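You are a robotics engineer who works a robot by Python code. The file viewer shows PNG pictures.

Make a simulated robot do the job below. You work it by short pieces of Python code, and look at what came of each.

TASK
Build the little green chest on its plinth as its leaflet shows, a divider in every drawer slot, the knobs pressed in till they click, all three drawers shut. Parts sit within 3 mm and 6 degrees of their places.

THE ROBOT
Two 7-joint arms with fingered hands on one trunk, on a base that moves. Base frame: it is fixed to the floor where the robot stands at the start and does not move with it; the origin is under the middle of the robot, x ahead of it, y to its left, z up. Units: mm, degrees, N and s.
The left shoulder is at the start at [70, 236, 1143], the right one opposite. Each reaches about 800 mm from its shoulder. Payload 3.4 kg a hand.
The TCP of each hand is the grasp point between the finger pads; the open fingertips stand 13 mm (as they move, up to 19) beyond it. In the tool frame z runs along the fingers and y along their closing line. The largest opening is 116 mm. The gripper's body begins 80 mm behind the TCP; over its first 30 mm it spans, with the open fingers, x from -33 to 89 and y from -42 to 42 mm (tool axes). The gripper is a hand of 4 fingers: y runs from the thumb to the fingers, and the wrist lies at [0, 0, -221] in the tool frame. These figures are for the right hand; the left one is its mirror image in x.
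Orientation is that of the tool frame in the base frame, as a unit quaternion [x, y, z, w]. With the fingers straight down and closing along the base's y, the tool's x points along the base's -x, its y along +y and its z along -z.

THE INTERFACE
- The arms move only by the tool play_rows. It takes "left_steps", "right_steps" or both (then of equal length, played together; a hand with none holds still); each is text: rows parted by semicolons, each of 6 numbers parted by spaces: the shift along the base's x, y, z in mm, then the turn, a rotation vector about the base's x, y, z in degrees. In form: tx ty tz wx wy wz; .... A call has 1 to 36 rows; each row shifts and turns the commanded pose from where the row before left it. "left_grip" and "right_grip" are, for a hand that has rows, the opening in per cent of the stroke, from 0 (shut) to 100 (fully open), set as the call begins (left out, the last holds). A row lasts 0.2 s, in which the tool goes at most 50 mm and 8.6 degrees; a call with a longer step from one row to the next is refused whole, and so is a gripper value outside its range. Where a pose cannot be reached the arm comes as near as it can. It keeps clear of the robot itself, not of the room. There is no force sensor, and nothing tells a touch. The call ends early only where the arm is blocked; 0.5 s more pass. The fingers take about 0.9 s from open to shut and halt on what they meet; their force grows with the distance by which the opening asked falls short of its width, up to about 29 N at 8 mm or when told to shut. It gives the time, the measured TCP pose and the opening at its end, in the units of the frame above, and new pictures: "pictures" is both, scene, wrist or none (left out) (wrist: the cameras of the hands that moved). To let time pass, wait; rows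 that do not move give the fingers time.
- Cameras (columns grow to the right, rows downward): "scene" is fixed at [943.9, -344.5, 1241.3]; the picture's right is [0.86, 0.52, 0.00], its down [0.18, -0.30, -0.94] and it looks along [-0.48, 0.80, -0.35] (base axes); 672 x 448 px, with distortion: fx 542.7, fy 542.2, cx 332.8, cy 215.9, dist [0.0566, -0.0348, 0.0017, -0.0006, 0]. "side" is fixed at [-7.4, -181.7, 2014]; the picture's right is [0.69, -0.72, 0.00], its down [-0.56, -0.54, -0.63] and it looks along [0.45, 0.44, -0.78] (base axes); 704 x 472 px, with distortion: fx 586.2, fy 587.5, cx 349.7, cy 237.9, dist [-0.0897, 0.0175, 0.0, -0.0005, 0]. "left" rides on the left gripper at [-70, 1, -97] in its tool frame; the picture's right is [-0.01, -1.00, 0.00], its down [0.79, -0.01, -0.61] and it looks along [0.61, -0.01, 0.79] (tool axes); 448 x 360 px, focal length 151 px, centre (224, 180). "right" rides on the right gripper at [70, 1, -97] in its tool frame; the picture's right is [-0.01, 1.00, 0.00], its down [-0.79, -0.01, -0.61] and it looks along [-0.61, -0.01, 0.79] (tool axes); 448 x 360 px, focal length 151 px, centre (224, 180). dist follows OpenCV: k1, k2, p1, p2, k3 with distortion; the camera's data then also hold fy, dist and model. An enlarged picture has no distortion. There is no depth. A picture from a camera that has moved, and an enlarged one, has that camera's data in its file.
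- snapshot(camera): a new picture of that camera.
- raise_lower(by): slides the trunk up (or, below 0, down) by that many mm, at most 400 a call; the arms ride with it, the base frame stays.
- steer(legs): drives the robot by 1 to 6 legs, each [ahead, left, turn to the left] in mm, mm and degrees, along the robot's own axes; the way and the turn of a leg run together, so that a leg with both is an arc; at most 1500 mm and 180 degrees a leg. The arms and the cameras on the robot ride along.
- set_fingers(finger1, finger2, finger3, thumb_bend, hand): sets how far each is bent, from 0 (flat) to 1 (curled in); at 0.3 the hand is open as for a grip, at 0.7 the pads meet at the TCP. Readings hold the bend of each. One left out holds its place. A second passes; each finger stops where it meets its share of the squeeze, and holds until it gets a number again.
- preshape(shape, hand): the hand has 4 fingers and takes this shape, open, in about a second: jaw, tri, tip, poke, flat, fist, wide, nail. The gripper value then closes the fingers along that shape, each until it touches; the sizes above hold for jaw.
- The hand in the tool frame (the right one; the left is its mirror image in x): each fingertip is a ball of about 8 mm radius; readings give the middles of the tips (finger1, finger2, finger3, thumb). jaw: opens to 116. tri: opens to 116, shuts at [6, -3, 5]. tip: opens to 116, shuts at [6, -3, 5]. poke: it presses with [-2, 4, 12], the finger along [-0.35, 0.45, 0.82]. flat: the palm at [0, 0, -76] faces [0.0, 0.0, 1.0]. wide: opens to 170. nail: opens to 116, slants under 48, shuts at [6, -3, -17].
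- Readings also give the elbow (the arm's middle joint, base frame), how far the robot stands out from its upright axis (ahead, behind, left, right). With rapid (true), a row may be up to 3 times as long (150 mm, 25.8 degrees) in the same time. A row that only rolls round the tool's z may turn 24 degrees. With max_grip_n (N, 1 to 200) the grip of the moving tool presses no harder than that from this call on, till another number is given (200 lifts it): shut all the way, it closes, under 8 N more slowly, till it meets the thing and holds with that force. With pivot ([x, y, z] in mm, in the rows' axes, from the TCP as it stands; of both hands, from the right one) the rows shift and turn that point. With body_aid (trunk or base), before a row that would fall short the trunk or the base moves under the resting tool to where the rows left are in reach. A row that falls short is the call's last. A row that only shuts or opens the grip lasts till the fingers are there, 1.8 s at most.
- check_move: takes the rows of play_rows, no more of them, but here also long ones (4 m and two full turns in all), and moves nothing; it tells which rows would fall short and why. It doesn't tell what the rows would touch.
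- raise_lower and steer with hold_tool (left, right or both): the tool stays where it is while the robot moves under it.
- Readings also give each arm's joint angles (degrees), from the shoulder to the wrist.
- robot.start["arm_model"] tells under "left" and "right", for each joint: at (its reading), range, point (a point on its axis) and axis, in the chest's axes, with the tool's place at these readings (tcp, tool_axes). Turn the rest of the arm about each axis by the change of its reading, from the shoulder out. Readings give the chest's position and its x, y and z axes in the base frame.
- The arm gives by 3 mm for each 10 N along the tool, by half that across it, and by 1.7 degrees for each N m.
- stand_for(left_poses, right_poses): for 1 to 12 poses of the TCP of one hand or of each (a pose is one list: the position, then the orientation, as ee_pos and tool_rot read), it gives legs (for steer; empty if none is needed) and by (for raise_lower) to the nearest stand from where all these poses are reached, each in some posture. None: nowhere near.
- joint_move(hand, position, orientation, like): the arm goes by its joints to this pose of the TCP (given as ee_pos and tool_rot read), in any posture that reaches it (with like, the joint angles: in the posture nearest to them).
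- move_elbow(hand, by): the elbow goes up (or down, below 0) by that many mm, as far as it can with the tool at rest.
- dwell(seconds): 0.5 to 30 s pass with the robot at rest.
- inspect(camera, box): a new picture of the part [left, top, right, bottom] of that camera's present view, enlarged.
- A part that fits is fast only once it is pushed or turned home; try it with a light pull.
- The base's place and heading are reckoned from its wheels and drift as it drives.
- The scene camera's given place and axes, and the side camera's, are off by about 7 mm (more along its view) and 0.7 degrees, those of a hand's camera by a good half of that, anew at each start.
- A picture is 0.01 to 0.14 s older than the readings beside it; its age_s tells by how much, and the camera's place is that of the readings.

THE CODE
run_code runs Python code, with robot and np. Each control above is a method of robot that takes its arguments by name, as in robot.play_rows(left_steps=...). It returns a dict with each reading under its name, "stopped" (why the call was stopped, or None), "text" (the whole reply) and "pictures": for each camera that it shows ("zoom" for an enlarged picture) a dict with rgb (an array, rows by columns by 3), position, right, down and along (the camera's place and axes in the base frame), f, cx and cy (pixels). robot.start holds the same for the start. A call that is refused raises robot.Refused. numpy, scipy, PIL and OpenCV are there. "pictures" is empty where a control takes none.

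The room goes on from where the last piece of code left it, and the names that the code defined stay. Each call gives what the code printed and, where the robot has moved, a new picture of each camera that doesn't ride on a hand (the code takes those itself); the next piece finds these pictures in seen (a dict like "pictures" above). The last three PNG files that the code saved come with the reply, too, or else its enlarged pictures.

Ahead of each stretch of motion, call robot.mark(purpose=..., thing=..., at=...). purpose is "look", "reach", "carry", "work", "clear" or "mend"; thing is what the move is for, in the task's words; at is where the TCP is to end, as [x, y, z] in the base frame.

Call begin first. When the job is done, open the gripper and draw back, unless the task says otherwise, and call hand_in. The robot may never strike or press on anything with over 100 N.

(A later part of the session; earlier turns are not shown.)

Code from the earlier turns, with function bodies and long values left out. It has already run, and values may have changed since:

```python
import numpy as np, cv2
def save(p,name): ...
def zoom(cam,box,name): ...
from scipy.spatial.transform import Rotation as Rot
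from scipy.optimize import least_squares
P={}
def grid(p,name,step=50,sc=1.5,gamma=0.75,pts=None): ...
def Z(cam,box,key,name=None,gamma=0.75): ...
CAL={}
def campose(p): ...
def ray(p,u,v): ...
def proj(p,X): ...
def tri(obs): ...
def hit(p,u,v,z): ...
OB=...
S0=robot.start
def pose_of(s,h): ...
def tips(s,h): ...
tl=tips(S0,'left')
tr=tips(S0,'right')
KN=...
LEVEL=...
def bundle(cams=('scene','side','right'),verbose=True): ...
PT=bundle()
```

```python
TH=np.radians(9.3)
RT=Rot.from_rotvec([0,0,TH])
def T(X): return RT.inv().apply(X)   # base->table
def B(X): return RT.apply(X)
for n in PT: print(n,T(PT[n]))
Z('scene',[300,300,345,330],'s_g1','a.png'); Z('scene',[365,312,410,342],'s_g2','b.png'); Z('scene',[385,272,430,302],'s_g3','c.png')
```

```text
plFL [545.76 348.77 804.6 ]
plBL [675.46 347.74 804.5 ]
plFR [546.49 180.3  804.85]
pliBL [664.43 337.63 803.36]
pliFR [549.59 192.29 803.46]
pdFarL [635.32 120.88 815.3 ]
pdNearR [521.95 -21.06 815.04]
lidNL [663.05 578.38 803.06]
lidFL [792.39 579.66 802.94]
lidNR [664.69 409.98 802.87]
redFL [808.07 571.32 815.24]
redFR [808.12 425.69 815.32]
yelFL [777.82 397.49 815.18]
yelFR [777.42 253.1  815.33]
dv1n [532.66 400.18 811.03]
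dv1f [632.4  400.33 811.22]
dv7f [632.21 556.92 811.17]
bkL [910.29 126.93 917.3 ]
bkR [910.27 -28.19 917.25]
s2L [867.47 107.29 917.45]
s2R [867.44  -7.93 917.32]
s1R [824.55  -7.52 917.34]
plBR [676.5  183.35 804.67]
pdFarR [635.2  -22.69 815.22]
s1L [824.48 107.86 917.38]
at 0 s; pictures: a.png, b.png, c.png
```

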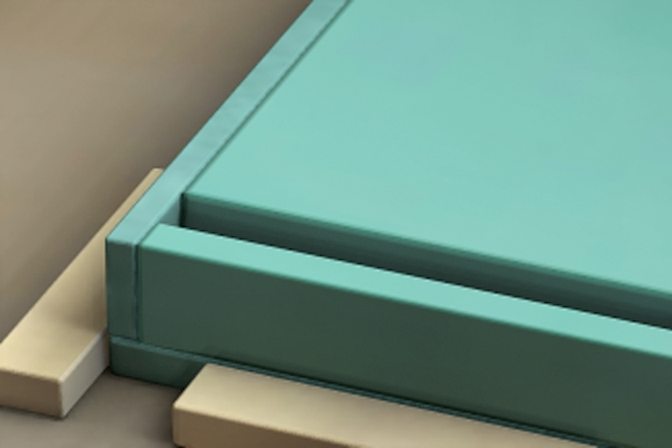

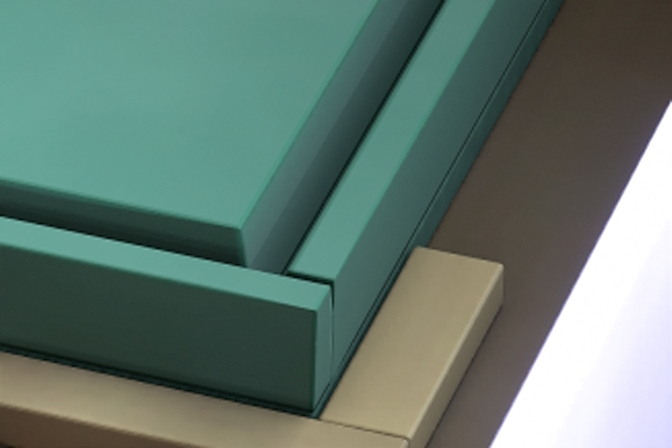

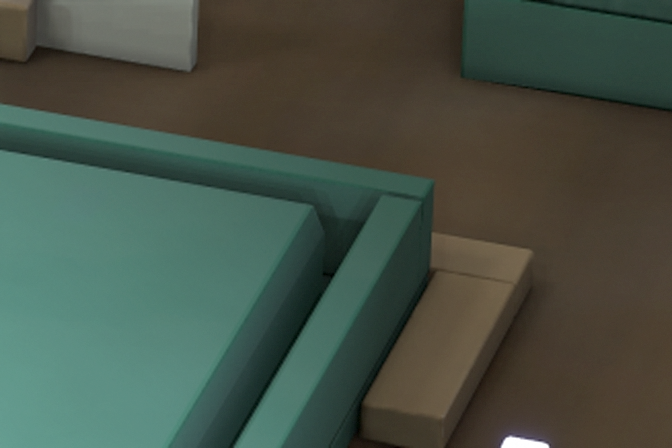

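```python
def H(k,u,v,z): return T(hit(k,u,v,z))
def Hp(k,u,v,ax,val):
    o,d=ray(k,u,v); o=T(o); d=T(d); return o+d*(val-o[ax])/d[ax]
zp=804.6
for k,u,v,n in [('s_g1',107,237,'FR outer'),('s_g1',139,243,'Rwall outer front'),('s_g1',672,353,'Rwall outer'),('s_g1',160,224,'Rwall inner front'),('s_g1',672,327,'Rwall inner'),('s_g1',186,193,'floor FR'),('s_g1',672,289,'floor R'),
 ('s_g2',241,228,'floor BR'),('s_g2',287,272,'inner BR'),('s_g2',446,0,'Bwall inner'),('s_g2',333,281,'Bwall outer'),('s_g2',497,0,'Bwall outer'),('s_g2',318,310,'outer BR'),
 ('s_g3',311,205,'floor BL'),('s_g3',0,150,'floor L'),('s_g3',0,104,'Lwall outer'),('s_g3',0,124,'Lwall inner'),('s_g3',433,180,'outer BL'),('s_g3',384,194,'inner BL'),('s_g3',422,200,'Bwall outer')]:
    print(n,H(k,u,v,zp))
print('mat',Hp('s_g1',112,374,1,180.3),Hp('s_g1',110,337,1,180.3))
print('chamfer',Hp('s_g2',246,264,1,192.3),Hp('s_g3',324,236,0,665.5))
print('divider bottom',Hp('s_dv',402,379,1,398.5),Hp('s_dv',69,323,1,398.5),Hp('s_dv',405,301,1,398.5),Hp('s_dv',70,251,1,398.5))
print('lid',Hp('s_lid',39,319,1,410),Hp('s_lid',40,284,1,410))
print('purple',Hp('s_pd',402,430,1,-22.7),Hp('s_pd',391,416,1,-22.7),Hp('s_pd',391,428,1,-22.7))
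Z('scene',[222,345,272,392],'s_p1','a.png'); Z('scene',[295,335,352,395],'s_p2','b.png'); Z('side',[395,318,445,352],'d_p1','c.png')
```

```text
FR outer [546.47 179.7  804.6 ]
Rwall outer front [550.13 179.81 804.6 ]
Rwall outer [610.38 179.7  804.6 ]
Rwall inner front [550.59 184.17 804.6 ]
Rwall inner [608.56 184.45 804.6 ]
floor FR [550.52 191.04 804.6 ]
floor R [605.86 191.48 804.6 ]
floor BR [664.9  190.14 804.6 ]
inner BR [671.68 183.92 804.6 ]
Bwall inner [671.59 241.46 804.6 ]
Bwall outer [676.46 183.99 804.6 ]
Bwall outer [676.64 243.42 804.6 ]
outer BR [676.62 178.33 804.6 ]
floor BL [664.51 335.17 804.6 ]
floor L [626.43 335.61 804.6 ]
Lwall outer [622.87 347.21 804.6 ]
Lwall inner [624.42 342.13 804.6 ]
outer BL [676.24 346.5  804.6 ]
inner BL [671.76 340.95 804.6 ]
Bwall outer [676.3  341.07 804.6 ]
mat [546.29 180.3  787.59] [546.18 180.3  792.09]
chamfer [664.87 192.3  799.14] [665.5  338.06 799.31]
divider bottom [632.88 398.5  786.92] [532.51 398.5  787.14] [632.97 398.5  811.15] [532.84 398.5  810.22]
lid [665.06 410.   787.06] [664.86 410.   798.89]
purple [634.32 -22.7  785.09] [630.82 -22.7  789.15] [630.67 -22.7  784.67]
at 0 s; pictures: a.png, b.png, c.png
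```

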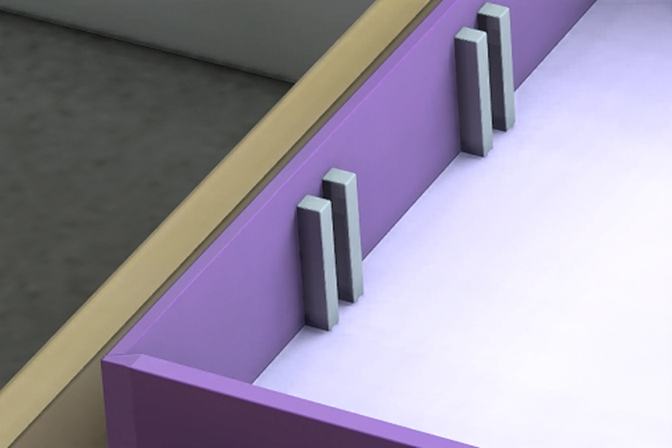

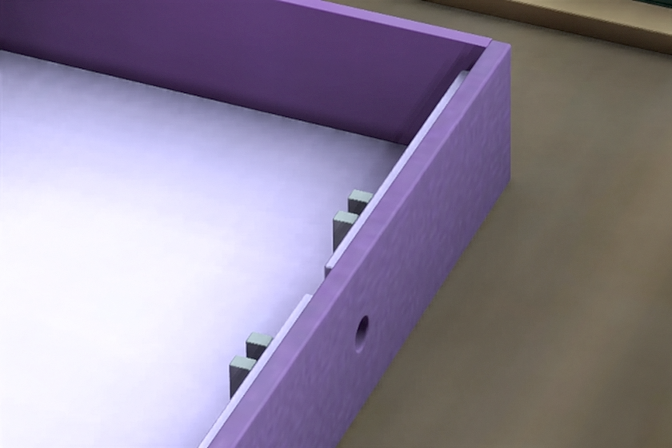

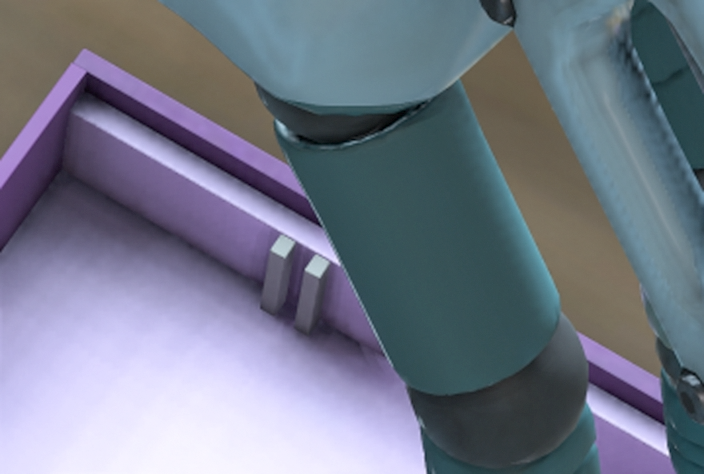

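```python
def Rdown(yaw):
    # fingers down, closing along table v for yaw=0; yaw about vertical, table frame
    return Rot.from_rotvec([0,0,np.radians(yaw)])*Rot.from_quat([0,1,0,0])
def bp(p,R): return list(np.round(B(np.array(p,float)),1))+list(np.round((RT*R).as_quat(),4))
for yaw in (90,-90):
    r=robot.stand_for(right_poses=[bp([910,49,895],Rdown(yaw)),bp([910,49,940],Rdown(yaw)),bp([668,263,900],Rdown(yaw))])
    print(r['text'])
Z('scene',[440,300,530,380],'s_r1','a.png',0.7); Z('scene',[380,380,480,448],'s_r2','b.png',0.7); Z('scene',[470,380,570,448],'s_r3','c.png',0.6)
```

```text
legs: [[225.0, 75.0, 0.0], [0.0, 0.0, 60.0]]
by: 0.0
legs: [[225.0, 75.0, 0.0], [0.0, 0.0, 60.0]]
by: 0.0
at 0 s; pictures: scene, side, a.png, b.png, c.png
```

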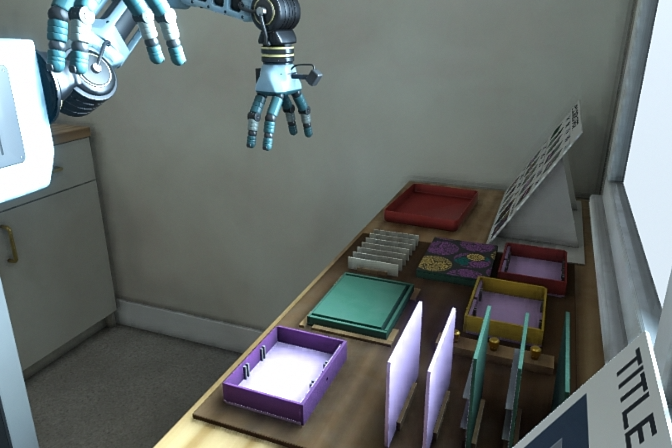

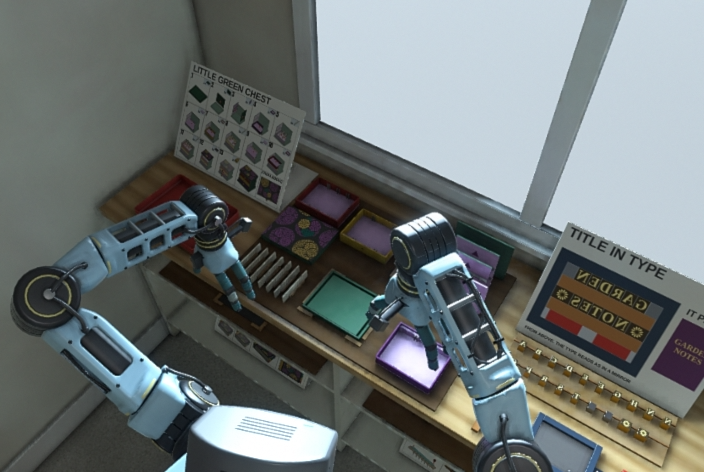

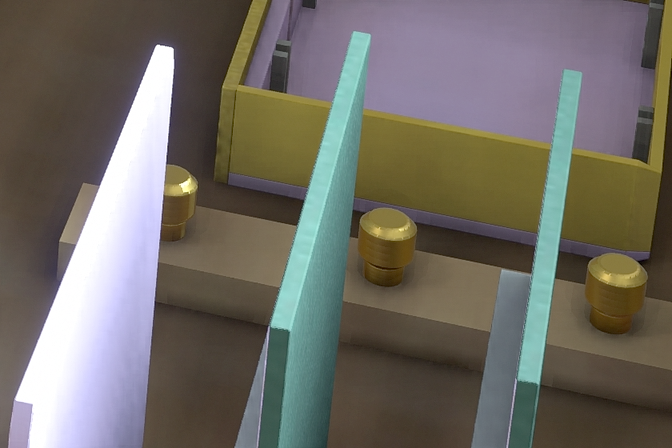

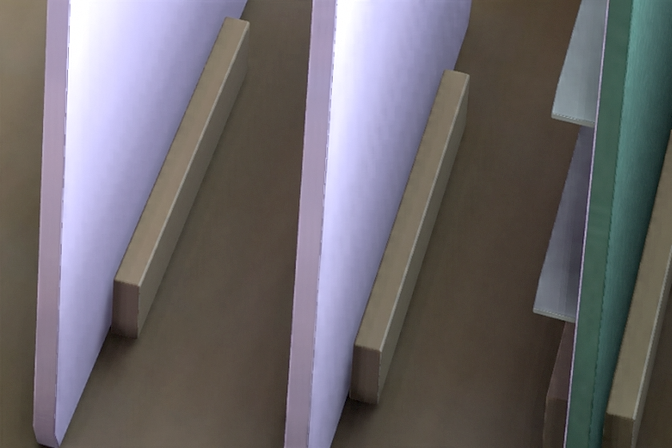

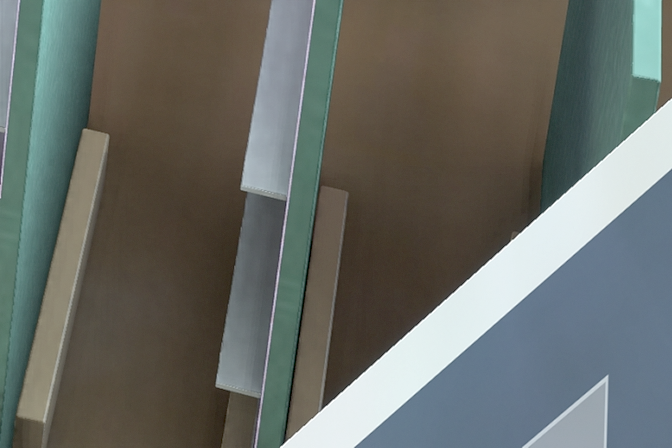

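```python
print('runner',Hp('s_r3',241,188,1,-8),Hp('s_r3',286,196,1,-8),Hp('s_r3',286,201,1,-8),Hp('s_r3',216,386,1,-8),Hp('s_r3',262,393,1,-8))
print('side2 top',H('s_r1',564,70,917.3),H('s_r1',581,72,917.3),H('s_r1',518,378,917.3),H('s_r1',538,381,917.3))
print('side1 top',H('s_r1',353,32,917.3),H('s_r1',370,34,917.3),H('s_r1',271,326,917.3),H('s_r1',291,329,917.3))
print('back top',H('s_rk',491,36,917.3),H('s_rk',501,37,917.3),H('s_r3',633,77,917.3),H('s_r3',660,80,917.3))
Z('scene',[395,295,465,385],'s_sh','a.png',1.3); Z('right',[222,172,284,212],'r_sh','b.png',1.0)
OBs={'sh1L':[('s_rk',53,8),('r_b',243,141)],'sh2L':[('s_rk',153,27),('r_b',242,177)],'sh2R':[('s_rk',77,220),('r_b',79,194)],
'kn2':[('s_kn',306,166),('r_b',302,137)],'kn3':[('s_kn',536,211),('r_b',299,176)],'kn1':[('s_kn',85,121),('r_b',306,97)]}
for k,o in OBs.items(): X,e=tri(o); print(k,T(X),e)
Z('side',[200,290,480,472],'d_tb','c.png',0.6)
```

```text
runner [858.11  -8.   867.22] [864.77  -8.   867.71] [864.86  -8.   866.79] [857.89  -8.   828.64] [864.85  -8.   829.57]
side2 top [865.62 107.89 917.3 ] [868.98 108.31 917.3 ] [865.68  -7.29 917.3 ] [869.03  -6.92 917.3 ]
side1 top [822.41 108.38 917.3 ] [825.91 108.81 917.3 ] [822.62  -7.26 917.3 ] [826.15  -6.89 917.3 ]
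back top [908.64 127.2  917.3 ] [912.23 127.77 917.3 ] [908.68 -28.7  917.3 ] [912.2  -28.02 917.3 ]
sh1L [738.11 122.3  898.07] [0.14155492594577754, 0.14155492594574487]
sh2L [780.87 122.05 898.26] [0.6585136146916398, 0.6585136146917421]
sh2R [780.49 -22.07 898.72] [0.8983757876913062, 0.8983757876913323]
kn2 [827.1  205.04 812.21] [0.9708148648344725, 0.9708148648345026]
kn3 [882.43 205.37 812.86] [0.10386149433933875, 0.10386149433903673]
kn1 [772.06 203.74 814.01] [0.4952902067153458, 0.49529020671484597]
at 0 s; pictures: a.png, b.png, c.png
```

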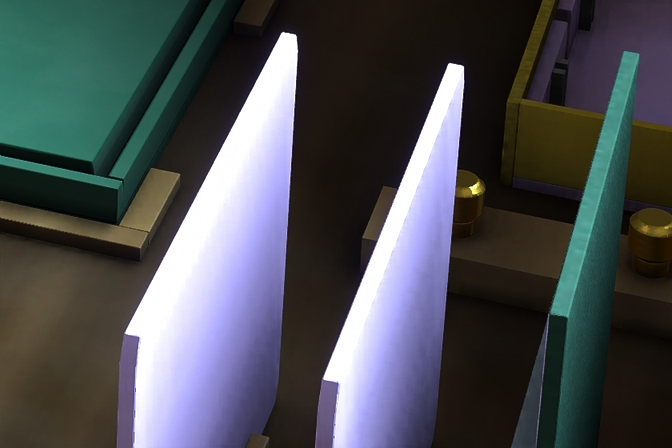

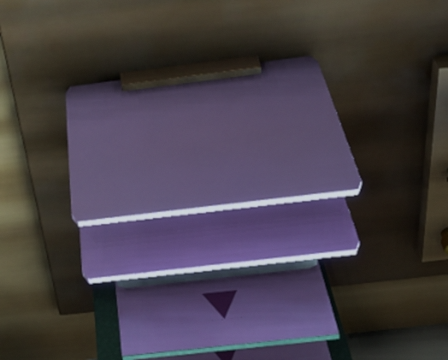

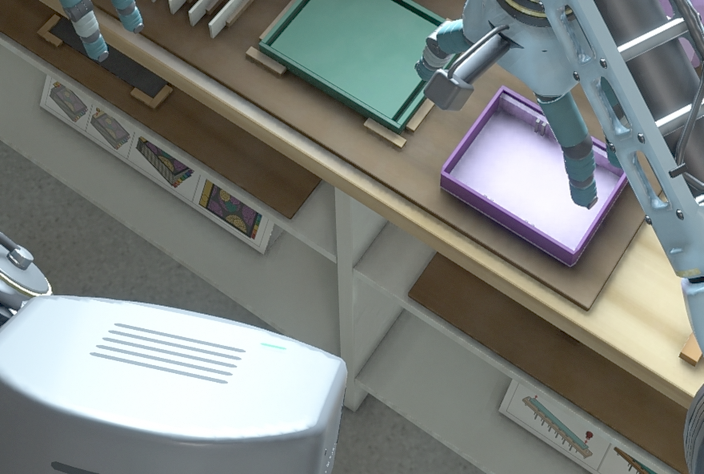

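```python
print('foot',H('d_tb',345,408,0),H('d_tb',356,411,0),'mat corner',H('d_tb',588,309,786.5))
print('table edge',H('d_tb',330,177,780),H('d_tb',600,357,780),H('d_tb',330,186,780))
Z('right',[150,0,290,110],'r_bs','a.png',0.6); Z('left',[245,85,365,185],'l_bs','b.png',0.6); Z('scene',[130,380,260,448],'s_te','c.png',0.7)
AM=S0['arm_model']
def fk(h,q,full=False):
    m=AM[h]; Rm=np.eye(3); t=np.zeros(3); pts=[]
    for i in range(7):
        a=np.array(m['axis'][i]); a/=np.linalg.norm(a); p=np.array(m['point'][i])
        pts.append(Rm@p+t)
        Ri=Rot.from_rotvec(a*np.radians(q[i]-m['at'][i])).as_matrix()
        t=t+Rm@(p-Ri@p); Rm=Rm@Ri
    o=(Rm@np.array(m['tcp'])+t,Rm@np.array(m['tool_axes']).T)
    return o+(np.array(pts),) if full else o
for h in('left','right'):
    ds=[]
    for q4 in (2,10,20,30,60,144):
        q=np.array(AM[h]['at']);q[3]=q4; pts=fk(h,q,True)[2]; ds.append(round(np.linalg.norm(pts[5]-pts[1])))
    print(h,ds)
```

```text
foot [518.35 242.     0.  ] [523.58 226.96   0.  ] mat corner [496.79 -53.92 786.5 ]
table edge [475.86 213.57 780.  ] [467.12 -83.18 780.  ] [468.17 208.1  780.  ]
left [578, 580, 578, 572, 529, 235]
right [578, 580, 578, 572, 529, 235]
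at 0 s; pictures: a.png, b.png, c.png
```

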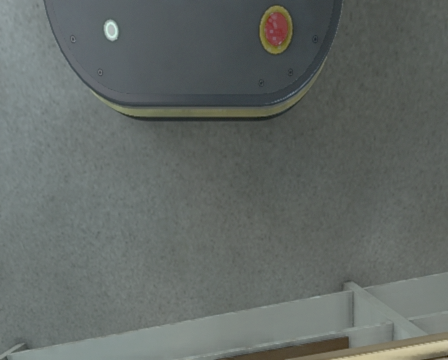

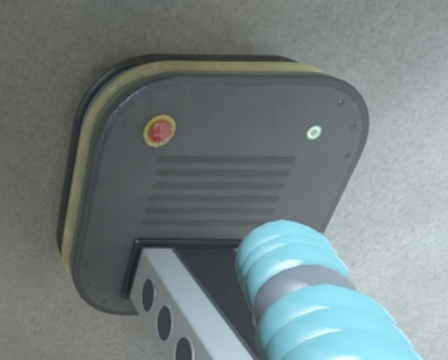

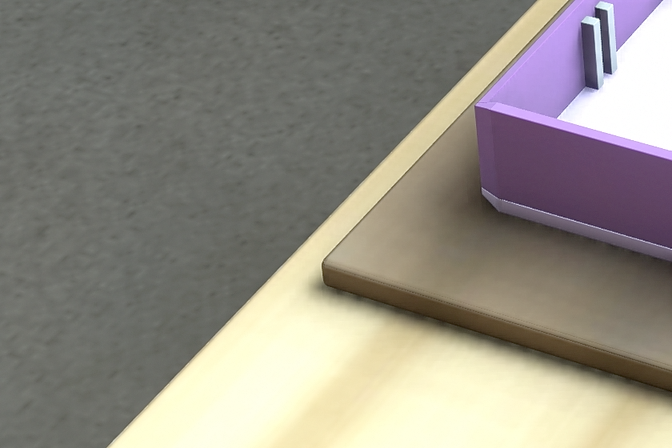

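```python
X,e=tri([('r_bs',276,28),('l_bs',159,130)]);print('estop',X,e)
X2,e=tri([('r_bs',111,30),('l_bs',314,132)]);print('led',X2,e)
for z in (X[2]-10,120,60): print(z,hit('r_bs',200,106,z),hit('r_bs',200,117,z),hit('r_bs',200,121,z),hit('r_bs',343,0,z),hit('r_bs',43,0,z),hit('r_bs',305,95,z),'|',hit('l_bs',215,75,z),hit('l_bs',215,62,z),hit('l_bs',215,55,z))
X3,e=tri([('r_bs',346,283),('d_tb',343,406)]);print('foot',T(X3),e, H('r_bs',346,283,0))
print('edge',H('s_te',108,447,780),H('s_te',540,0,780))
print('column',hit('l_bs',143,248,X[2]-10),hit('l_bs',175,250,X[2]-10))
print('trunk top',[hit('d_tb',u,v,1230) for u,v in ((346,372),(40,297),(200,312))])
```

```text
estop [138.13 123.75 273.32] [1.5907364959560661, 1.5907364959560797]
led [ 138.95 -112.52  276.79] [1.0403444662882269, 1.0403444662882106]
263.318753350711 [215.6   10.38 263.32] [228.05   9.75 263.32] [232.64   9.52 263.32] [108.35 218.11 263.32] [ 106.08 -206.43  263.32] [204.21 172.18 263.32] | [215.38  58.14 263.32] [232.48  63.72 263.32] [241.5   66.66 263.32]
120 [198.66   2.11 120.  ] [212.82   1.39 120.  ] [218.05   1.13 120.  ] [ 76.62 238.49 120.  ] [  74.03 -244.61  120.  ] [185.7  186.22 120.  ] | [187.45 -10.53 120.  ] [207.37  -4.03 120.  ] [217.88  -0.6  120.  ]
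60 [191.57  -1.35  60.  ] [206.45  -2.11  60.  ] [211.94  -2.39  60.  ] [ 63.34 247.02  60.  ] [  60.62 -260.59   60.  ] [177.95 192.1   60.  ] | [175.76 -39.28  60.  ] [196.86 -32.4   60.  ] [208.   -28.76  60.  ]
foot [529.95 247.37 -33.66] [5.947450046636559, 5.947450046636453] [527.03 235.93   0.  ]
edge [ 485.17 -116.6   780.  ] [485.51  62.76 780.  ]
column [-65.84  94.57 263.32] [-69.28  36.67 263.32]
trunk top [array([ 197.03,   23.47, 1230.  ]), array([ 106.74,  181.61, 1230.  ]), array([ 164.25,  108.18, 1230.  ])]
at 0 s; pictures: none, as the robot has not moved
```

```python
def Rhor(yaw,roll=0):
    # fingers along +u turned by yaw about vertical; closing vertical; roll 0: tool y up
    M=np.array([[0,0,1],[1,0,0],[0,1,0]],float) # columns: x->+v, y->+z, z->+u
    return Rot.from_rotvec([0,0,np.radians(yaw)])*Rot.from_matrix(M)*Rot.from_rotvec([0,0,np.radians(roll)])
def rel(p,R,st):
    Rs=Rot.from_rotvec([0,0,np.radians(st[2])])
    return list(np.round(Rs.inv().apply(np.array(p,float)-[st[0],st[1],0]),1))+list(np.round((Rs.inv()*R).as_quat(),4))
st=(278,330,0)
tests={
'back':('right',[([910,49,897],Rdown(-90)),([910,49,940],Rdown(-90)),([668,263,903],Rdown(-90))]),
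'sides':('right',[([867,49,897],Rdown(-90)),([824,49,897],Rdown(90)),([608,339,903],Rdown(0)),([608,188,903],Rdown(0))]),
'purple':('right',[([578,27,806],Rdown(90)),([578,71,806],Rdown(-90)),([485,285,826],Rdown(90)),([485,241,826],Rdown(-90)),([580,241,826],Rdown(-90))]),
'shelf30':('right',[([441,263,838],Rhor(30)),([535,263,838],Rhor(30)),([441,263,876],Rhor(30))]),
'shelf30r':('right',[([441,263,838],Rhor(30,180)),([535,263,838],Rhor(30,180))]),
'shelf0':('right',[([441,263,838],Rhor(0)),([535,263,838],Rhor(0))]),
'knobR':('right',[([515,263,820],Rhor(0,90)),([545,263,890],Rhor(0,90))]),
'knobpick':('right',[([882,205,812],Rdown(0)),([772,205,812],Rdown(0))]),
'div':('left',[([582,400,805],Rdown(180)),([582,557,805],Rdown(180)),([608,240,828],Rdown(180)),([608,287,960],Rdown(180))]),
'yel':('left',[([834,325,806],Rdown(90)),([864,498,810],Rdown(90)),([485,263,860],Rdown(90)),([485,263,900],Rdown(90))]),
'lid':('left',[([728,495,800],Rdown(90)),([611,263,940],Rdown(-90))]),
}
for k,(h,ps) in tests.items():
    r=robot.stand_for(**{h+'_poses':[rel(p,R,st) for p,R in ps]}); print(k,r['text'].replace('\n',' '))
```

```text
back legs: [[150.0, 0.0, 0.0]] by: 0.0
sides legs: [[75.0, -75.0, 0.0]] by: 0.0
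purple legs: [] by: 100.0
shelf30 legs: [] by: 0.0
shelf30r legs: [] by: 0.0
shelf0 legs: [[-75.0, 0.0, 0.0]] by: 0.0
knobR legs: [] by: 0.0
knobpick legs: [[150.0, 0.0, 0.0]] by: 0.0
div legs: [] by: 0.0
yel legs: [[0.0, 0.0, -30.0]] by: 0.0
lid legs: [] by: 0.0
at 0 s; pictures: scene, side
```

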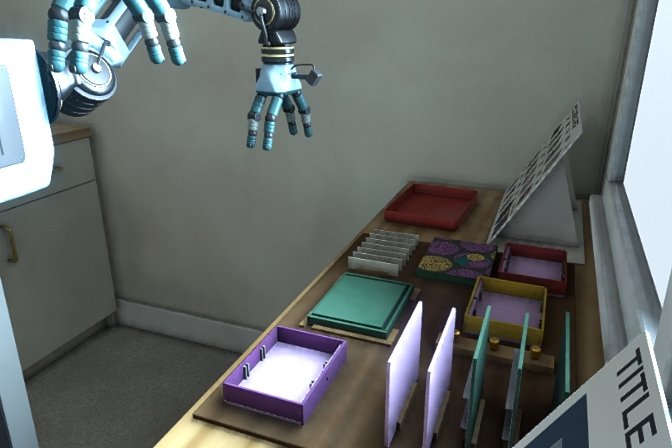

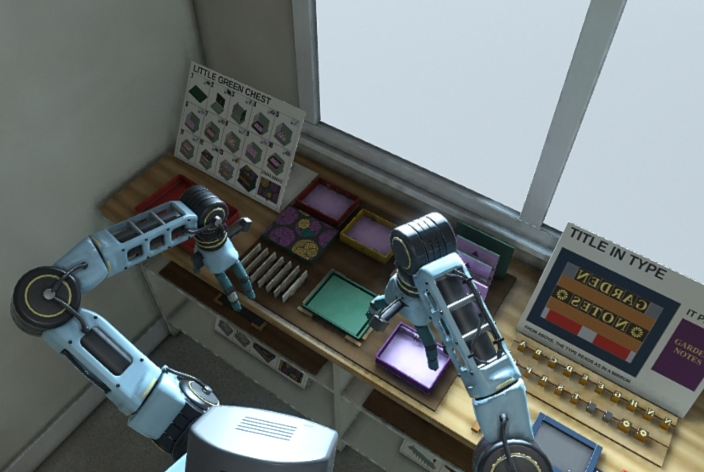

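```python
def rowtxt(rows): return '; '.join(' '.join('%.3f'%x for x in r) for r in rows)
def chk_from_start(h,poses):
    p0,R0=pose_of(S0,h); rows=[]
    for q in poses:
        p=np.array(q[:3]);R=Rot.from_quat(q[3:]); rows.append(list(p-p0)+list(np.degrees((R*R0.inv()).as_rotvec()))); p0,R0=p,R
    return robot.check_move(**{h+'_steps':rowtxt(rows)})
for yaw in(-90,90):
    r=chk_from_start('right',[rel([u,49,897],Rdown(yaw),st) for u in (760,800,830,850,870,880,890,900,910,920,930)]); print(r['text'])
print(r.keys())
```

```text
every row is in reach
right fingertips at the last pose, as now bent (base frame): [[716.0, -262.0, 892.0], [716.0, -300.0, 892.0], [584.0, -300.0, 892.0], [584.0, -262.0, 892.0]]
right hand would fall short: row 11 (row 11: joint 7 at its end (1 is at the shoulder); short by 7.0 mm and 0.0 degrees; no clear posture reaches the last pose from here; it does with the base 100.0 mm ahead and 0.0 to the left; it does with the tool turned by [0.0, -15.0, 0.0] degrees about the base axes; with body_aid the robot looks for a place from which the rows are in reach)
right fingertips at the last pose, as now bent (base frame): [[584.0, -300.0, 892.0], [584.0, -262.0, 892.0], [716.0, -262.0, 892.0], [716.0, -300.0, 892.0]]
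dict_keys(['stopped', 'text', 'right hand would fall short', 'right fingertips at the last pose, as now bent (base frame)', 'pictures'])
at 0 s; pictures: scene, side
```

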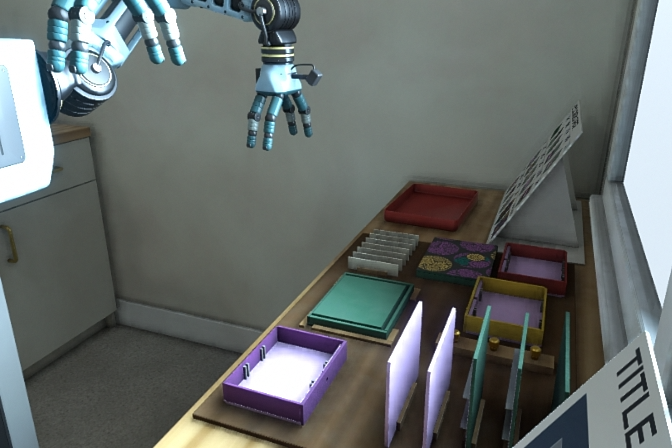

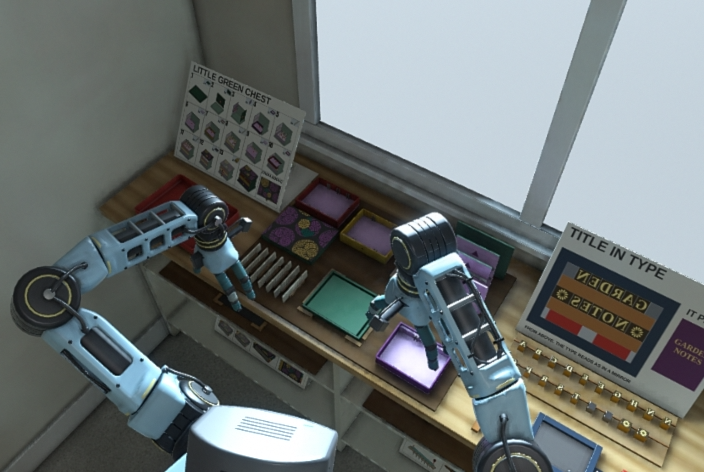

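```python
st=(277,328,0)
def chk(h,ps,name,dz=0):
    try:
        r=chk_from_start(h,[rel(np.array(p)-[0,0,dz],R,st) for p,R in ps]); print(name,':',r['text'].split('\n')[0][:400])
    except robot.Refused as e: print(name,'refused',e)
def Rv(deg): return Rot.from_rotvec([0,np.radians(deg),0])
def Ru(deg): return Rot.from_rotvec([np.radians(deg),0,0])
def Rz(deg): return Rot.from_rotvec([0,0,np.radians(deg)])
chk('right',[([910,49,960],Rdown(-90)),([910,49,897],Rdown(-90)),([910,49,940],Rdown(-90)),([910,230,940],Rdown(-90)),([668,263,903],Rdown(-90)),([867,49,897],Rdown(-90)),([608,339,903],Rdown(0)),([824,49,897],Rdown(-90)),([608,188,903],Rdown(-179))],'panels')
for dz in (0,100):
  chk('right',[([578,71,900],Rdown(90)),([578,71,806],Rdown(90)),([578,71,860],Rdown(90)),([500,100,860],Rdown(0)),([488,241,826],Rdown(-90)),([580,241,826],Rdown(-90))],'purple',dz)
  for a in (15,20,25,30):
    Rp=Ru(a)*Rdown(-90)
    chk('right',[([738,49,950],Rp),([738,49,886],Rp),([738,49,930],Rp),([600,100,950],Rv(-45)*Rp),([440,263,860],Rv(-90)*Rp),([440,263,838],Rv(-90)*Rp),([540,263,838],Rv(-90)*Rp)],'shelf%d'%a,dz)
for yaw in (0,-90,-170):
    Rp=Rdown(yaw)
    chk('right',[([882,205,900],Rp),([882,205,812],Rp),([800,150,900],Rp),([600,100,900],Rv(-45)*Rp),([510,263,860],Rv(-90)*Rp),([510,263,820],Rv(-90)*Rp),([545,263,820],Rv(-90)*Rp),([510,263,890],Rv(-90)*Rp)],'knob%d'%yaw)
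chk('left',[([582,600,900],Rdown(90)),([582,400,900],Rdown(179)),([582,400,805],Rdown(179)),([582,400,960],Rdown(179)),([608,240,960],Rdown(179)),([608,240,828],Rdown(179)),([582,557,960],Rdown(179)),([582,557,805],Rdown(179))],'div')
for yaw in (90,-90):
  chk('left',[([834,325,900],Rdown(yaw)),([834,325,806],Rdown(yaw)),([760,450,900],Rdown(yaw)),([490,450,870],Rdown(yaw)),([488,263,860],Rdown(yaw)),([580,263,860],Rdown(yaw)),([864,498,810],Rdown(yaw))],'yel%d'%yaw)
chk('left',[([728,495,900],Rdown(-90)),([728,495,800],Rdown(-90)),([700,450,960],Rdown(0)),([611,263,940],Rdown(90))],'lid')
```

```text
panels : every row is in reach
purple : right hand would fall short: row 4, 5, 6 (row 4: joint 4 at its end (1 is at the shoulder); short by 79.0 mm and 85.0 degrees; another posture of the arm reaches the last pose; with body_aid the robot looks for a place from which the rows are in reach)
shelf15 : right hand would fall short: row 4, 5, 6, 7 (row 4: joint 4 at its end (1 is at the shoulder); short by 67.0 mm and 21.0 degrees; another posture of the arm reaches the last pose; with body_aid the robot looks for a place from which the rows are in reach)
shelf20 : right hand would fall short: row 4, 5, 6, 7 (row 4: joint 4 at its end (1 is at the shoulder); short by 63.0 mm and 19.0 degrees; another posture of the arm reaches the last pose; with body_aid the robot looks for a place from which the rows are in reach)
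shelf25 : right hand would fall short: row 4, 5, 6, 7 (row 4: joint 4 at its end (1 is at the shoulder); short by 57.0 mm and 17.0 degrees; another posture of the arm reaches the last pose; with body_aid the robot looks for a place from which the rows are in reach)
shelf30 : right hand would fall short: row 4, 5, 6, 7 (row 4: joint 4 at its end (1 is at the shoulder); short by 50.0 mm and 16.0 degrees; another posture of the arm reaches the last pose; with body_aid the robot looks for a place from which the rows are in reach)
purple : right hand would fall short: row 4, 5 (row 4: joint 4 at its end (1 is at the shoulder); short by 21.0 mm and 21.0 degrees; another posture of the arm reaches the last pose; with body_aid the robot looks for a place from which the rows are in reach)
shelf15 : right hand would fall short: row 4, 5, 6, 7 (row 4: joint 4 at its end (1 is at the shoulder); short by 53.0 mm and 16.0 degrees; another posture of the arm reaches the last pose; with body_aid the robot looks for a place from which the rows are in reach)
shelf20 : right hand would fall short: row 4, 5, 6, 7 (row 4: joint 4 at its end (1 is at the shoulder); short by 46.0 mm and 13.0 degrees; another posture of the arm reaches the last pose; with body_aid the robot looks for a place from which the rows are in reach)
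shelf25 : right hand would fall short: row 4, 5, 6, 7 (row 4: joint 4 at its end (1 is at the shoulder); short by 35.0 mm and 11.0 degrees; another posture of the arm reaches the last pose; with body_aid the robot looks for a place from which the rows are in reach)
shelf30 : right hand would fall short: row 4, 5, 6, 7 (row 4: joint 4 at its end (1 is at the shoulder); short by 20.0 mm and 6.0 degrees; another posture of the arm reaches the last pose; with body_aid the robot looks for a place from which the rows are in reach)
knob0 : right hand would fall short: row 4, 5, 6, 7, 8 (row 4: joint 4 at its end (1 is at the shoulder); short by 83.0 mm and 18.0 degrees; another posture of the arm reaches the last pose; with body_aid the robot looks for a place from which the rows are in reach)
knob-90 : right hand would fall short: row 4, 5, 6, 7, 8 (row 4: joint 4 at its end (1 is at the shoulder); short by 82.0 mm and 18.0 degrees; another posture of the arm reaches the last pose; with body_aid the robot looks for a place from which the rows are in reach)
knob-170 : right hand would fall short: row 4, 5, 6, 7, 8 (row 4: joint 4 at its end (1 is at the shoulder); short by 82.0 mm and 18.0 degrees; another posture of the arm reaches the last pose; with body_aid the robot looks for a place from which the rows are in reach)
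div : left hand would fall short: row 2, 3, 4, 5, 6, 7 (row 2: joint 2, 7 at its end (1 is at the shoulder); short by 19.0 mm and 8.0 degrees; another posture of the arm reaches the last pose; with body_aid the robot looks for a place from which the rows are in reach)
yel90 : left hand would fall short: row 4, 5 (row 4: joint 4 at its end (1 is at the shoulder); short by 59.0 mm and 0.0 degrees; another posture of the arm reaches the last pose; with body_aid the robot looks for a place from which the rows are in reach)
yel-90 : left hand would fall short: row 4, 5 (row 4: joint 4 at its end (1 is at the shoulder); short by 58.0 mm and 0.0 degrees; another posture of the arm reaches the last pose; with body_aid the robot looks for a place from which the rows are in reach)
lid : left hand would fall short: row 3, 4 (row 3: the arm would meet the other arm; short by 29.0 mm and 16.0 degrees; another posture of the arm reaches the last pose; with body_aid the robot looks for a place from which the rows are in reach)
at 0 s; pictures: scene, side
```

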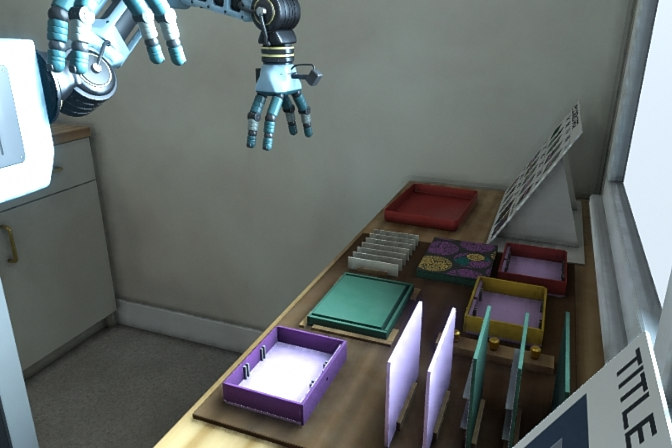

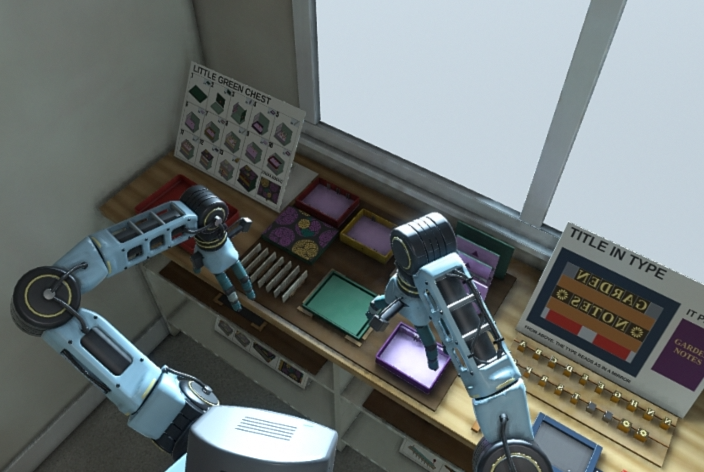

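```python
def chk(h,ps,name,dz=0):
    try:
        r=chk_from_start(h,[rel(np.array(p)-[0,0,dz],R,st) for p,R in ps]); print(name,dz,':',r['text'].split('\n')[0][:150])
    except robot.Refused as e: print(name,'refused',e)
for dz in (150,200):
  chk('right',[([640,150,1000],Rdown(30)),([578,71,900],Rdown(90)),([578,71,806],Rdown(90)),([578,71,840],Rdown(90)),([510,100,840],Rdown(0)),([488,241,826],Rdown(-90)),([580,241,826],Rdown(-90))],'purple',dz)
  for a in (15,25):
    Rp=Ru(a)*Rdown(-90)
    chk('right',[([738,49,950],Rp),([738,49,886],Rp),([738,49,930],Rp),([560,130,890],Rv(-45)*Rp),([440,263,860],Rv(-90)*Rp),([440,263,838],Rv(-90)*Rp),([540,263,838],Rv(-90)*Rp)],'shelf%d'%a,dz)
for dz in (0,50):
 for yaw in (0,-90):
    Rp=Rdown(yaw)
    chk('right',[([882,205,900],Rp),([882,205,812],Rp),([760,120,850],Rp),([580,110,850],Rv(-45)*Rp),([510,263,820],Rv(-90)*Rp),([545,263,820],Rv(-90)*Rp),([510,263,890],Rv(-90)*Rp)],'knob%d'%yaw,dz)
for dz in (0,100,200):
  chk('left',[([620,700,900],Rdown(-90)),([582,557,805],Rdown(-179)),([582,400,805],Rdown(-179)),([582,400,960],Rdown(-179)),([608,240,960],Rdown(-179)),([608,240,828],Rdown(-179)),([582,557,880],Rdown(-179))],'div',dz)
for dz in (0,50):
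 for yaw in (90,-90):
  chk('left',[([834,325,900],Rdown(yaw)),([834,325,806],Rdown(yaw)),([790,320,960],Rdown(yaw)),([490,263,960],Rdown(yaw)),([488,263,860],Rdown(yaw)),([580,263,860],Rdown(yaw)),([864,498,810],Rdown(yaw))],'yel%d'%yaw,dz)
```

```text
purple 150 : every row is in reach
shelf15 150 : right hand would fall short: row 5, 6 (row 5: the arm would meet the robot's body; short by 22.0 mm and 6.0 degrees; another posture of the arm reache
shelf25 150 : every row is in reach
purple 200 : every row is in reach
shelf15 200 : right hand would fall short: row 5, 6 (row 5: the arm would meet the robot's body; short by 23.0 mm and 6.0 degrees; another posture of the arm reache
shelf25 200 : every row is in reach
knob0 0 : right hand would fall short: row 4, 5, 6, 7 (row 4: joint 4 at its end (1 is at the shoulder); short by 80.0 mm and 20.0 degrees; another posture of t
knob-90 0 : right hand would fall short: row 4, 5, 6, 7 (row 4: joint 4 at its end (1 is at the shoulder); short by 78.0 mm and 20.0 degrees; another posture of t
knob0 50 : right hand would fall short: row 4, 5, 6, 7 (row 4: joint 4 at its end (1 is at the shoulder); short by 59.0 mm and 15.0 degrees; another posture of t
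knob-90 50 : right hand would fall short: row 4, 5, 6, 7 (row 4: joint 4 at its end (1 is at the shoulder); short by 60.0 mm and 15.0 degrees; another posture of t
div 0 : left hand would fall short: row 2, 3, 7 (row 2: joint 7 at its end (1 is at the shoulder); short by 95.0 mm and 48.0 degrees; another posture of the a
div 100 : left hand would fall short: row 2, 3, 4, 5, 6, 7 (row 2: joint 1, 2 at its end (1 is at the shoulder); short by 19.0 mm and 9.0 degrees; another postu
div 200 : left hand would fall short: row 2, 6, 7 (row 2: joint 3, 7 at its end (1 is at the shoulder); short by 10.0 mm and 6.0 degrees; another posture of the
yel90 0 : left hand would fall short: row 4, 5, 6, 7 (row 4: the arm would meet the other arm; short by 267.0 mm and 0.0 degrees; another posture of the arm rea
yel-90 0 : left hand would fall short: row 4, 5, 6, 7 (row 4: the arm would meet the other arm; short by 266.0 mm and 0.0 degrees; another posture of the arm rea
yel90 50 : every row is in reach
yel-90 50 : every row is in reach
at 0 s; pictures: scene, side
```

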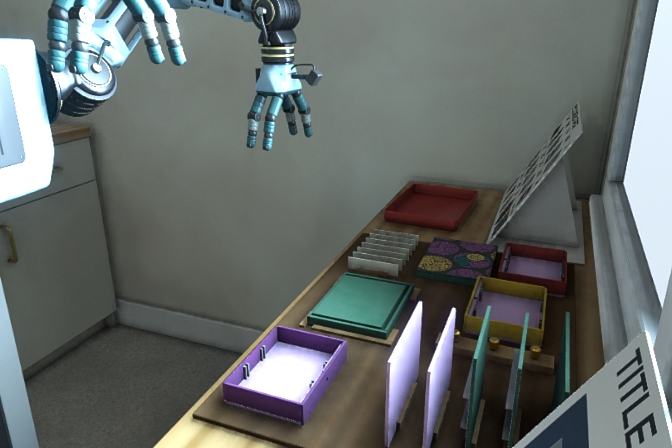

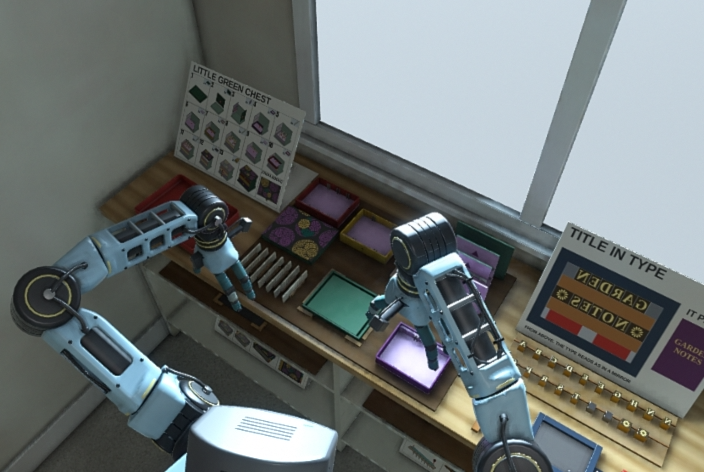

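```python
robot.mark(purpose='reach',thing='back panel (stand at the table)',at=list(B([683,395,1206])))
S=robot.steer(legs=[[0,0,9.3],[276,328,0]])
print(S['text'])
```

```text
time: 7.8
left_ee_pos: [440.1, 867.0, 1034.3]
left_tool_rot: [-0.085, 0.996, -0.001, -0.001]
left_width: 115.9
left_shape: jaw
left_bend: [0.3, 0.3, 0.3, 0.3]
left_fingertips: [[-18.9, 65.3, 4.7], [18.8, 66.5, 4.9], [18.9, -65.9, 4.7], [-18.8, -66.3, 4.5]]
left_joint angles: [27.3, 131.7, -31.5, 115.3, -55.6, 77.7, -89.7]
left_elbow: [143.4, 794.2, 1306.4]
right_ee_pos: [596.4, 481.6, 1205.2]
right_tool_rot: [-0.084, 0.996, 0.0, 0.0]
right_width: 115.8
right_shape: jaw
right_bend: [0.3, 0.3, 0.3, 0.3]
right_fingertips: [[19.7, 66.1, 5.8], [-18.6, 65.8, 5.2], [-18.0, -65.9, 4.7], [19.3, -66.0, 5.0]]
right_joint angles: [121.2, -5.4, -74.7, 57.7, 112.1, -115.2, -17.6]
right_elbow: [529.8, 218.2, 1289.2]
trunk travel left (down, up): [-650.0, 290.0]
robot x, y, heading: [209.4, 342.4, 9.8]
stands out: [451.0, 263.0, 550.0, 291.0]
chest position: [210.0, 349.8, 1142.0]
chest axes: [[0.9858, 0.1681, -0.0019], [-0.1681, 0.9858, -0.0019], [0.0016, 0.0021, 1.0]]
stopped in leg 2: the robot was blocked (the scanner: something stands in the base's way); the commanded pose is now the measured one
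at 8 s; pictures: scene, side
```

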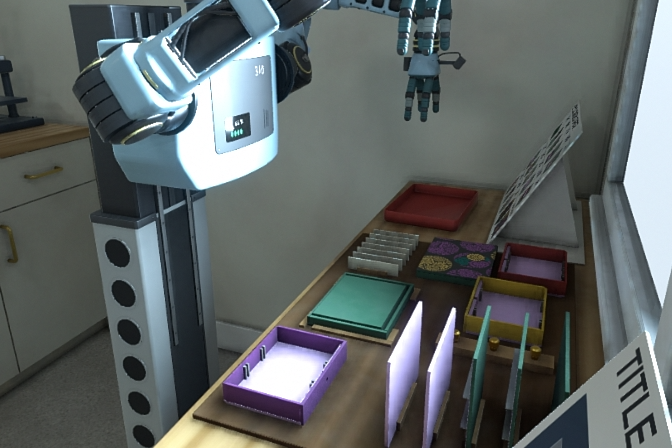

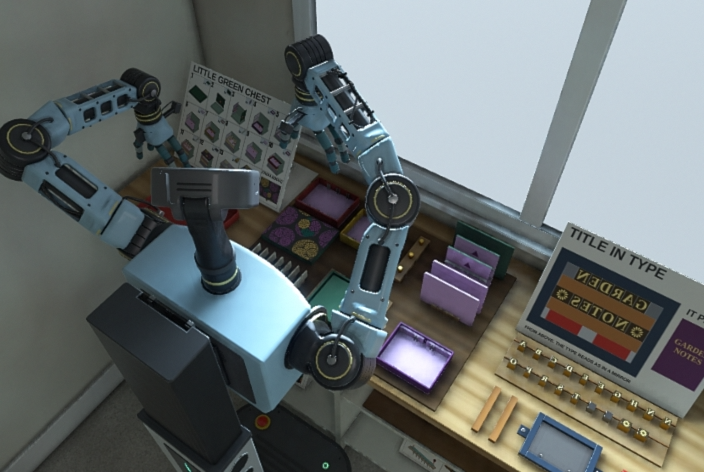

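```python
S1=S
print(T([209.4,342.4,0]))
def fullcam(cam):
    p=dict(robot.start['pictures'][cam]); p['cam']=cam; return p
FC={c:fullcam(c) for c in ('scene','side')}
def pix_full(cam,X):
    if cam in FC:
        p=FC[cam]; pos,Rm=campose(p); c=(np.asarray(X)-pos)@Rm; x,y=c[0]/c[2],c[1]/c[2]; k=p['dist']; r2=x*x+y*y; s=1+k[0]*r2+k[1]*r2*r2
        return np.array([p['cx']+p['f']*x*s,p['cy']+p['fy']*y*s])
def ZP(cam,X,mag,key,name=None,gamma=0.7):
    c=pix_full(cam,X); W,Hh=(672,448) if cam=='scene' else (704,472); w,h=W/mag/2,Hh/mag/2
    c=np.clip(c,[w,h],[W-w,Hh-h])
    return Z(cam,[c[0]-w,c[1]-h,c[0]+w,c[1]+h],key,name,gamma)
Z('scene',[375,10,485,130],'s_h1','a.png'); Z('side',[270,95,370,180],'d_rh1','b.png'); Z('right',[110,40,340,225],'r_1','c.png')
for h in ('left','right'):
    for X in tips(S1,h): print(h,proj('s_h1',X),proj('d_rh1',X))
```

```text
[261.98 304.06   0.  ]
left [356.22 371.52] [-592.06  295.51]
left [300.39 368.63] [-655.78  342.04]
left [250.35 400.51] [-441.71  458.04]
left [311.13 403.82] [-380.12  407.7 ]
right [301.9  133.65] [148.45 287.63]
right [386.95 133.02] [210.57 230.78]
right [318.99 148.59] [493.35 363.03]
right [225.19 148.33] [435.9  422.59]
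at 8 s; pictures: a.png, b.png, c.png
```

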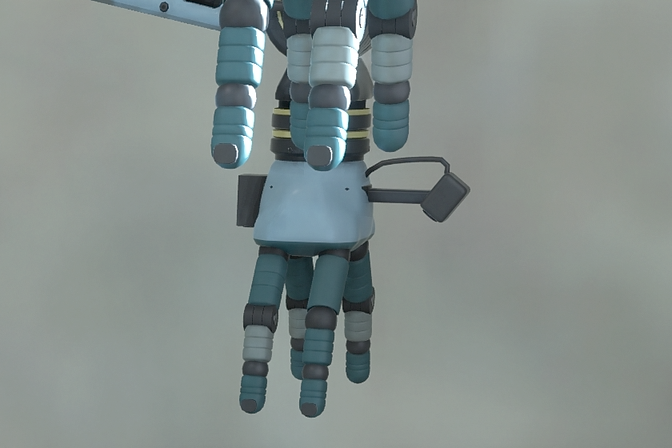

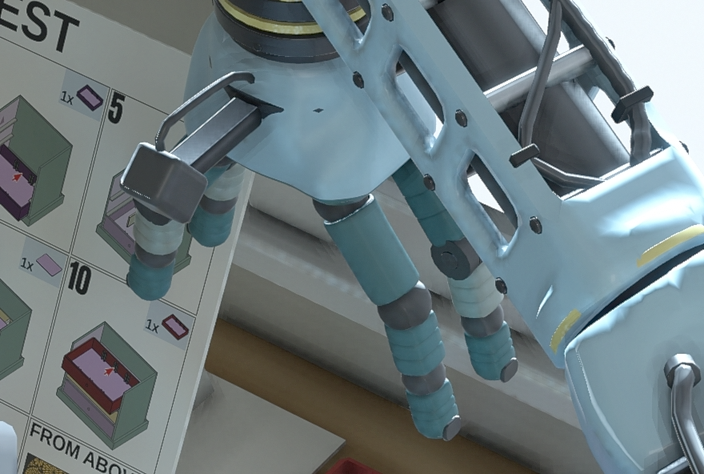

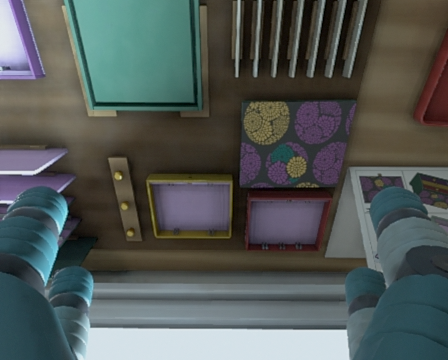

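```python
Z('right',[130,10,230,110],'r1_pl','a.png'); Z('right',[165,125,290,210],'r1_dr','b.png',0.6); Z('right',[220,15,330,125],'r1_dv','c.png',0.6)
for k in ('r1_pl','r1_dr','r1_dv'):
    print(k,{n:proj(k,X).round(0).tolist() for n,X in PT.items() if 0<proj(k,X)[0]<448 and 0<proj(k,X)[1]<360})
```

```text
r1_pl {'plFL': [338.0, 101.0], 'plBL': [345.0, 318.0], 'plFR': [88.0, 102.0], 'pliBL': [332.0, 302.0], 'pliFR': [108.0, 109.0], 'pdFarL': [42.0, 260.0], 'lidNR': [421.0, 303.0], 'dv1n': [416.0, 72.0], 'dv1f': [411.0, 256.0], 'plBR': [144.0, 319.0]}
r1_dr {'lidFL': [423.0, 70.0], 'redFL': [414.0, 91.0], 'redFR': [261.0, 91.0], 'yelFL': [232.0, 59.0], 'yelFR': [75.0, 59.0]}
r1_dv {'plFL': [17.0, 76.0], 'plBL': [23.0, 273.0], 'pliBL': [11.0, 258.0], 'lidNL': [283.0, 257.0], 'lidNR': [93.0, 259.0], 'dv1n': [88.0, 49.0], 'dv1f': [83.0, 216.0], 'dv7f': [271.0, 216.0]}
at 8 s; pictures: a.png, b.png, c.png
```

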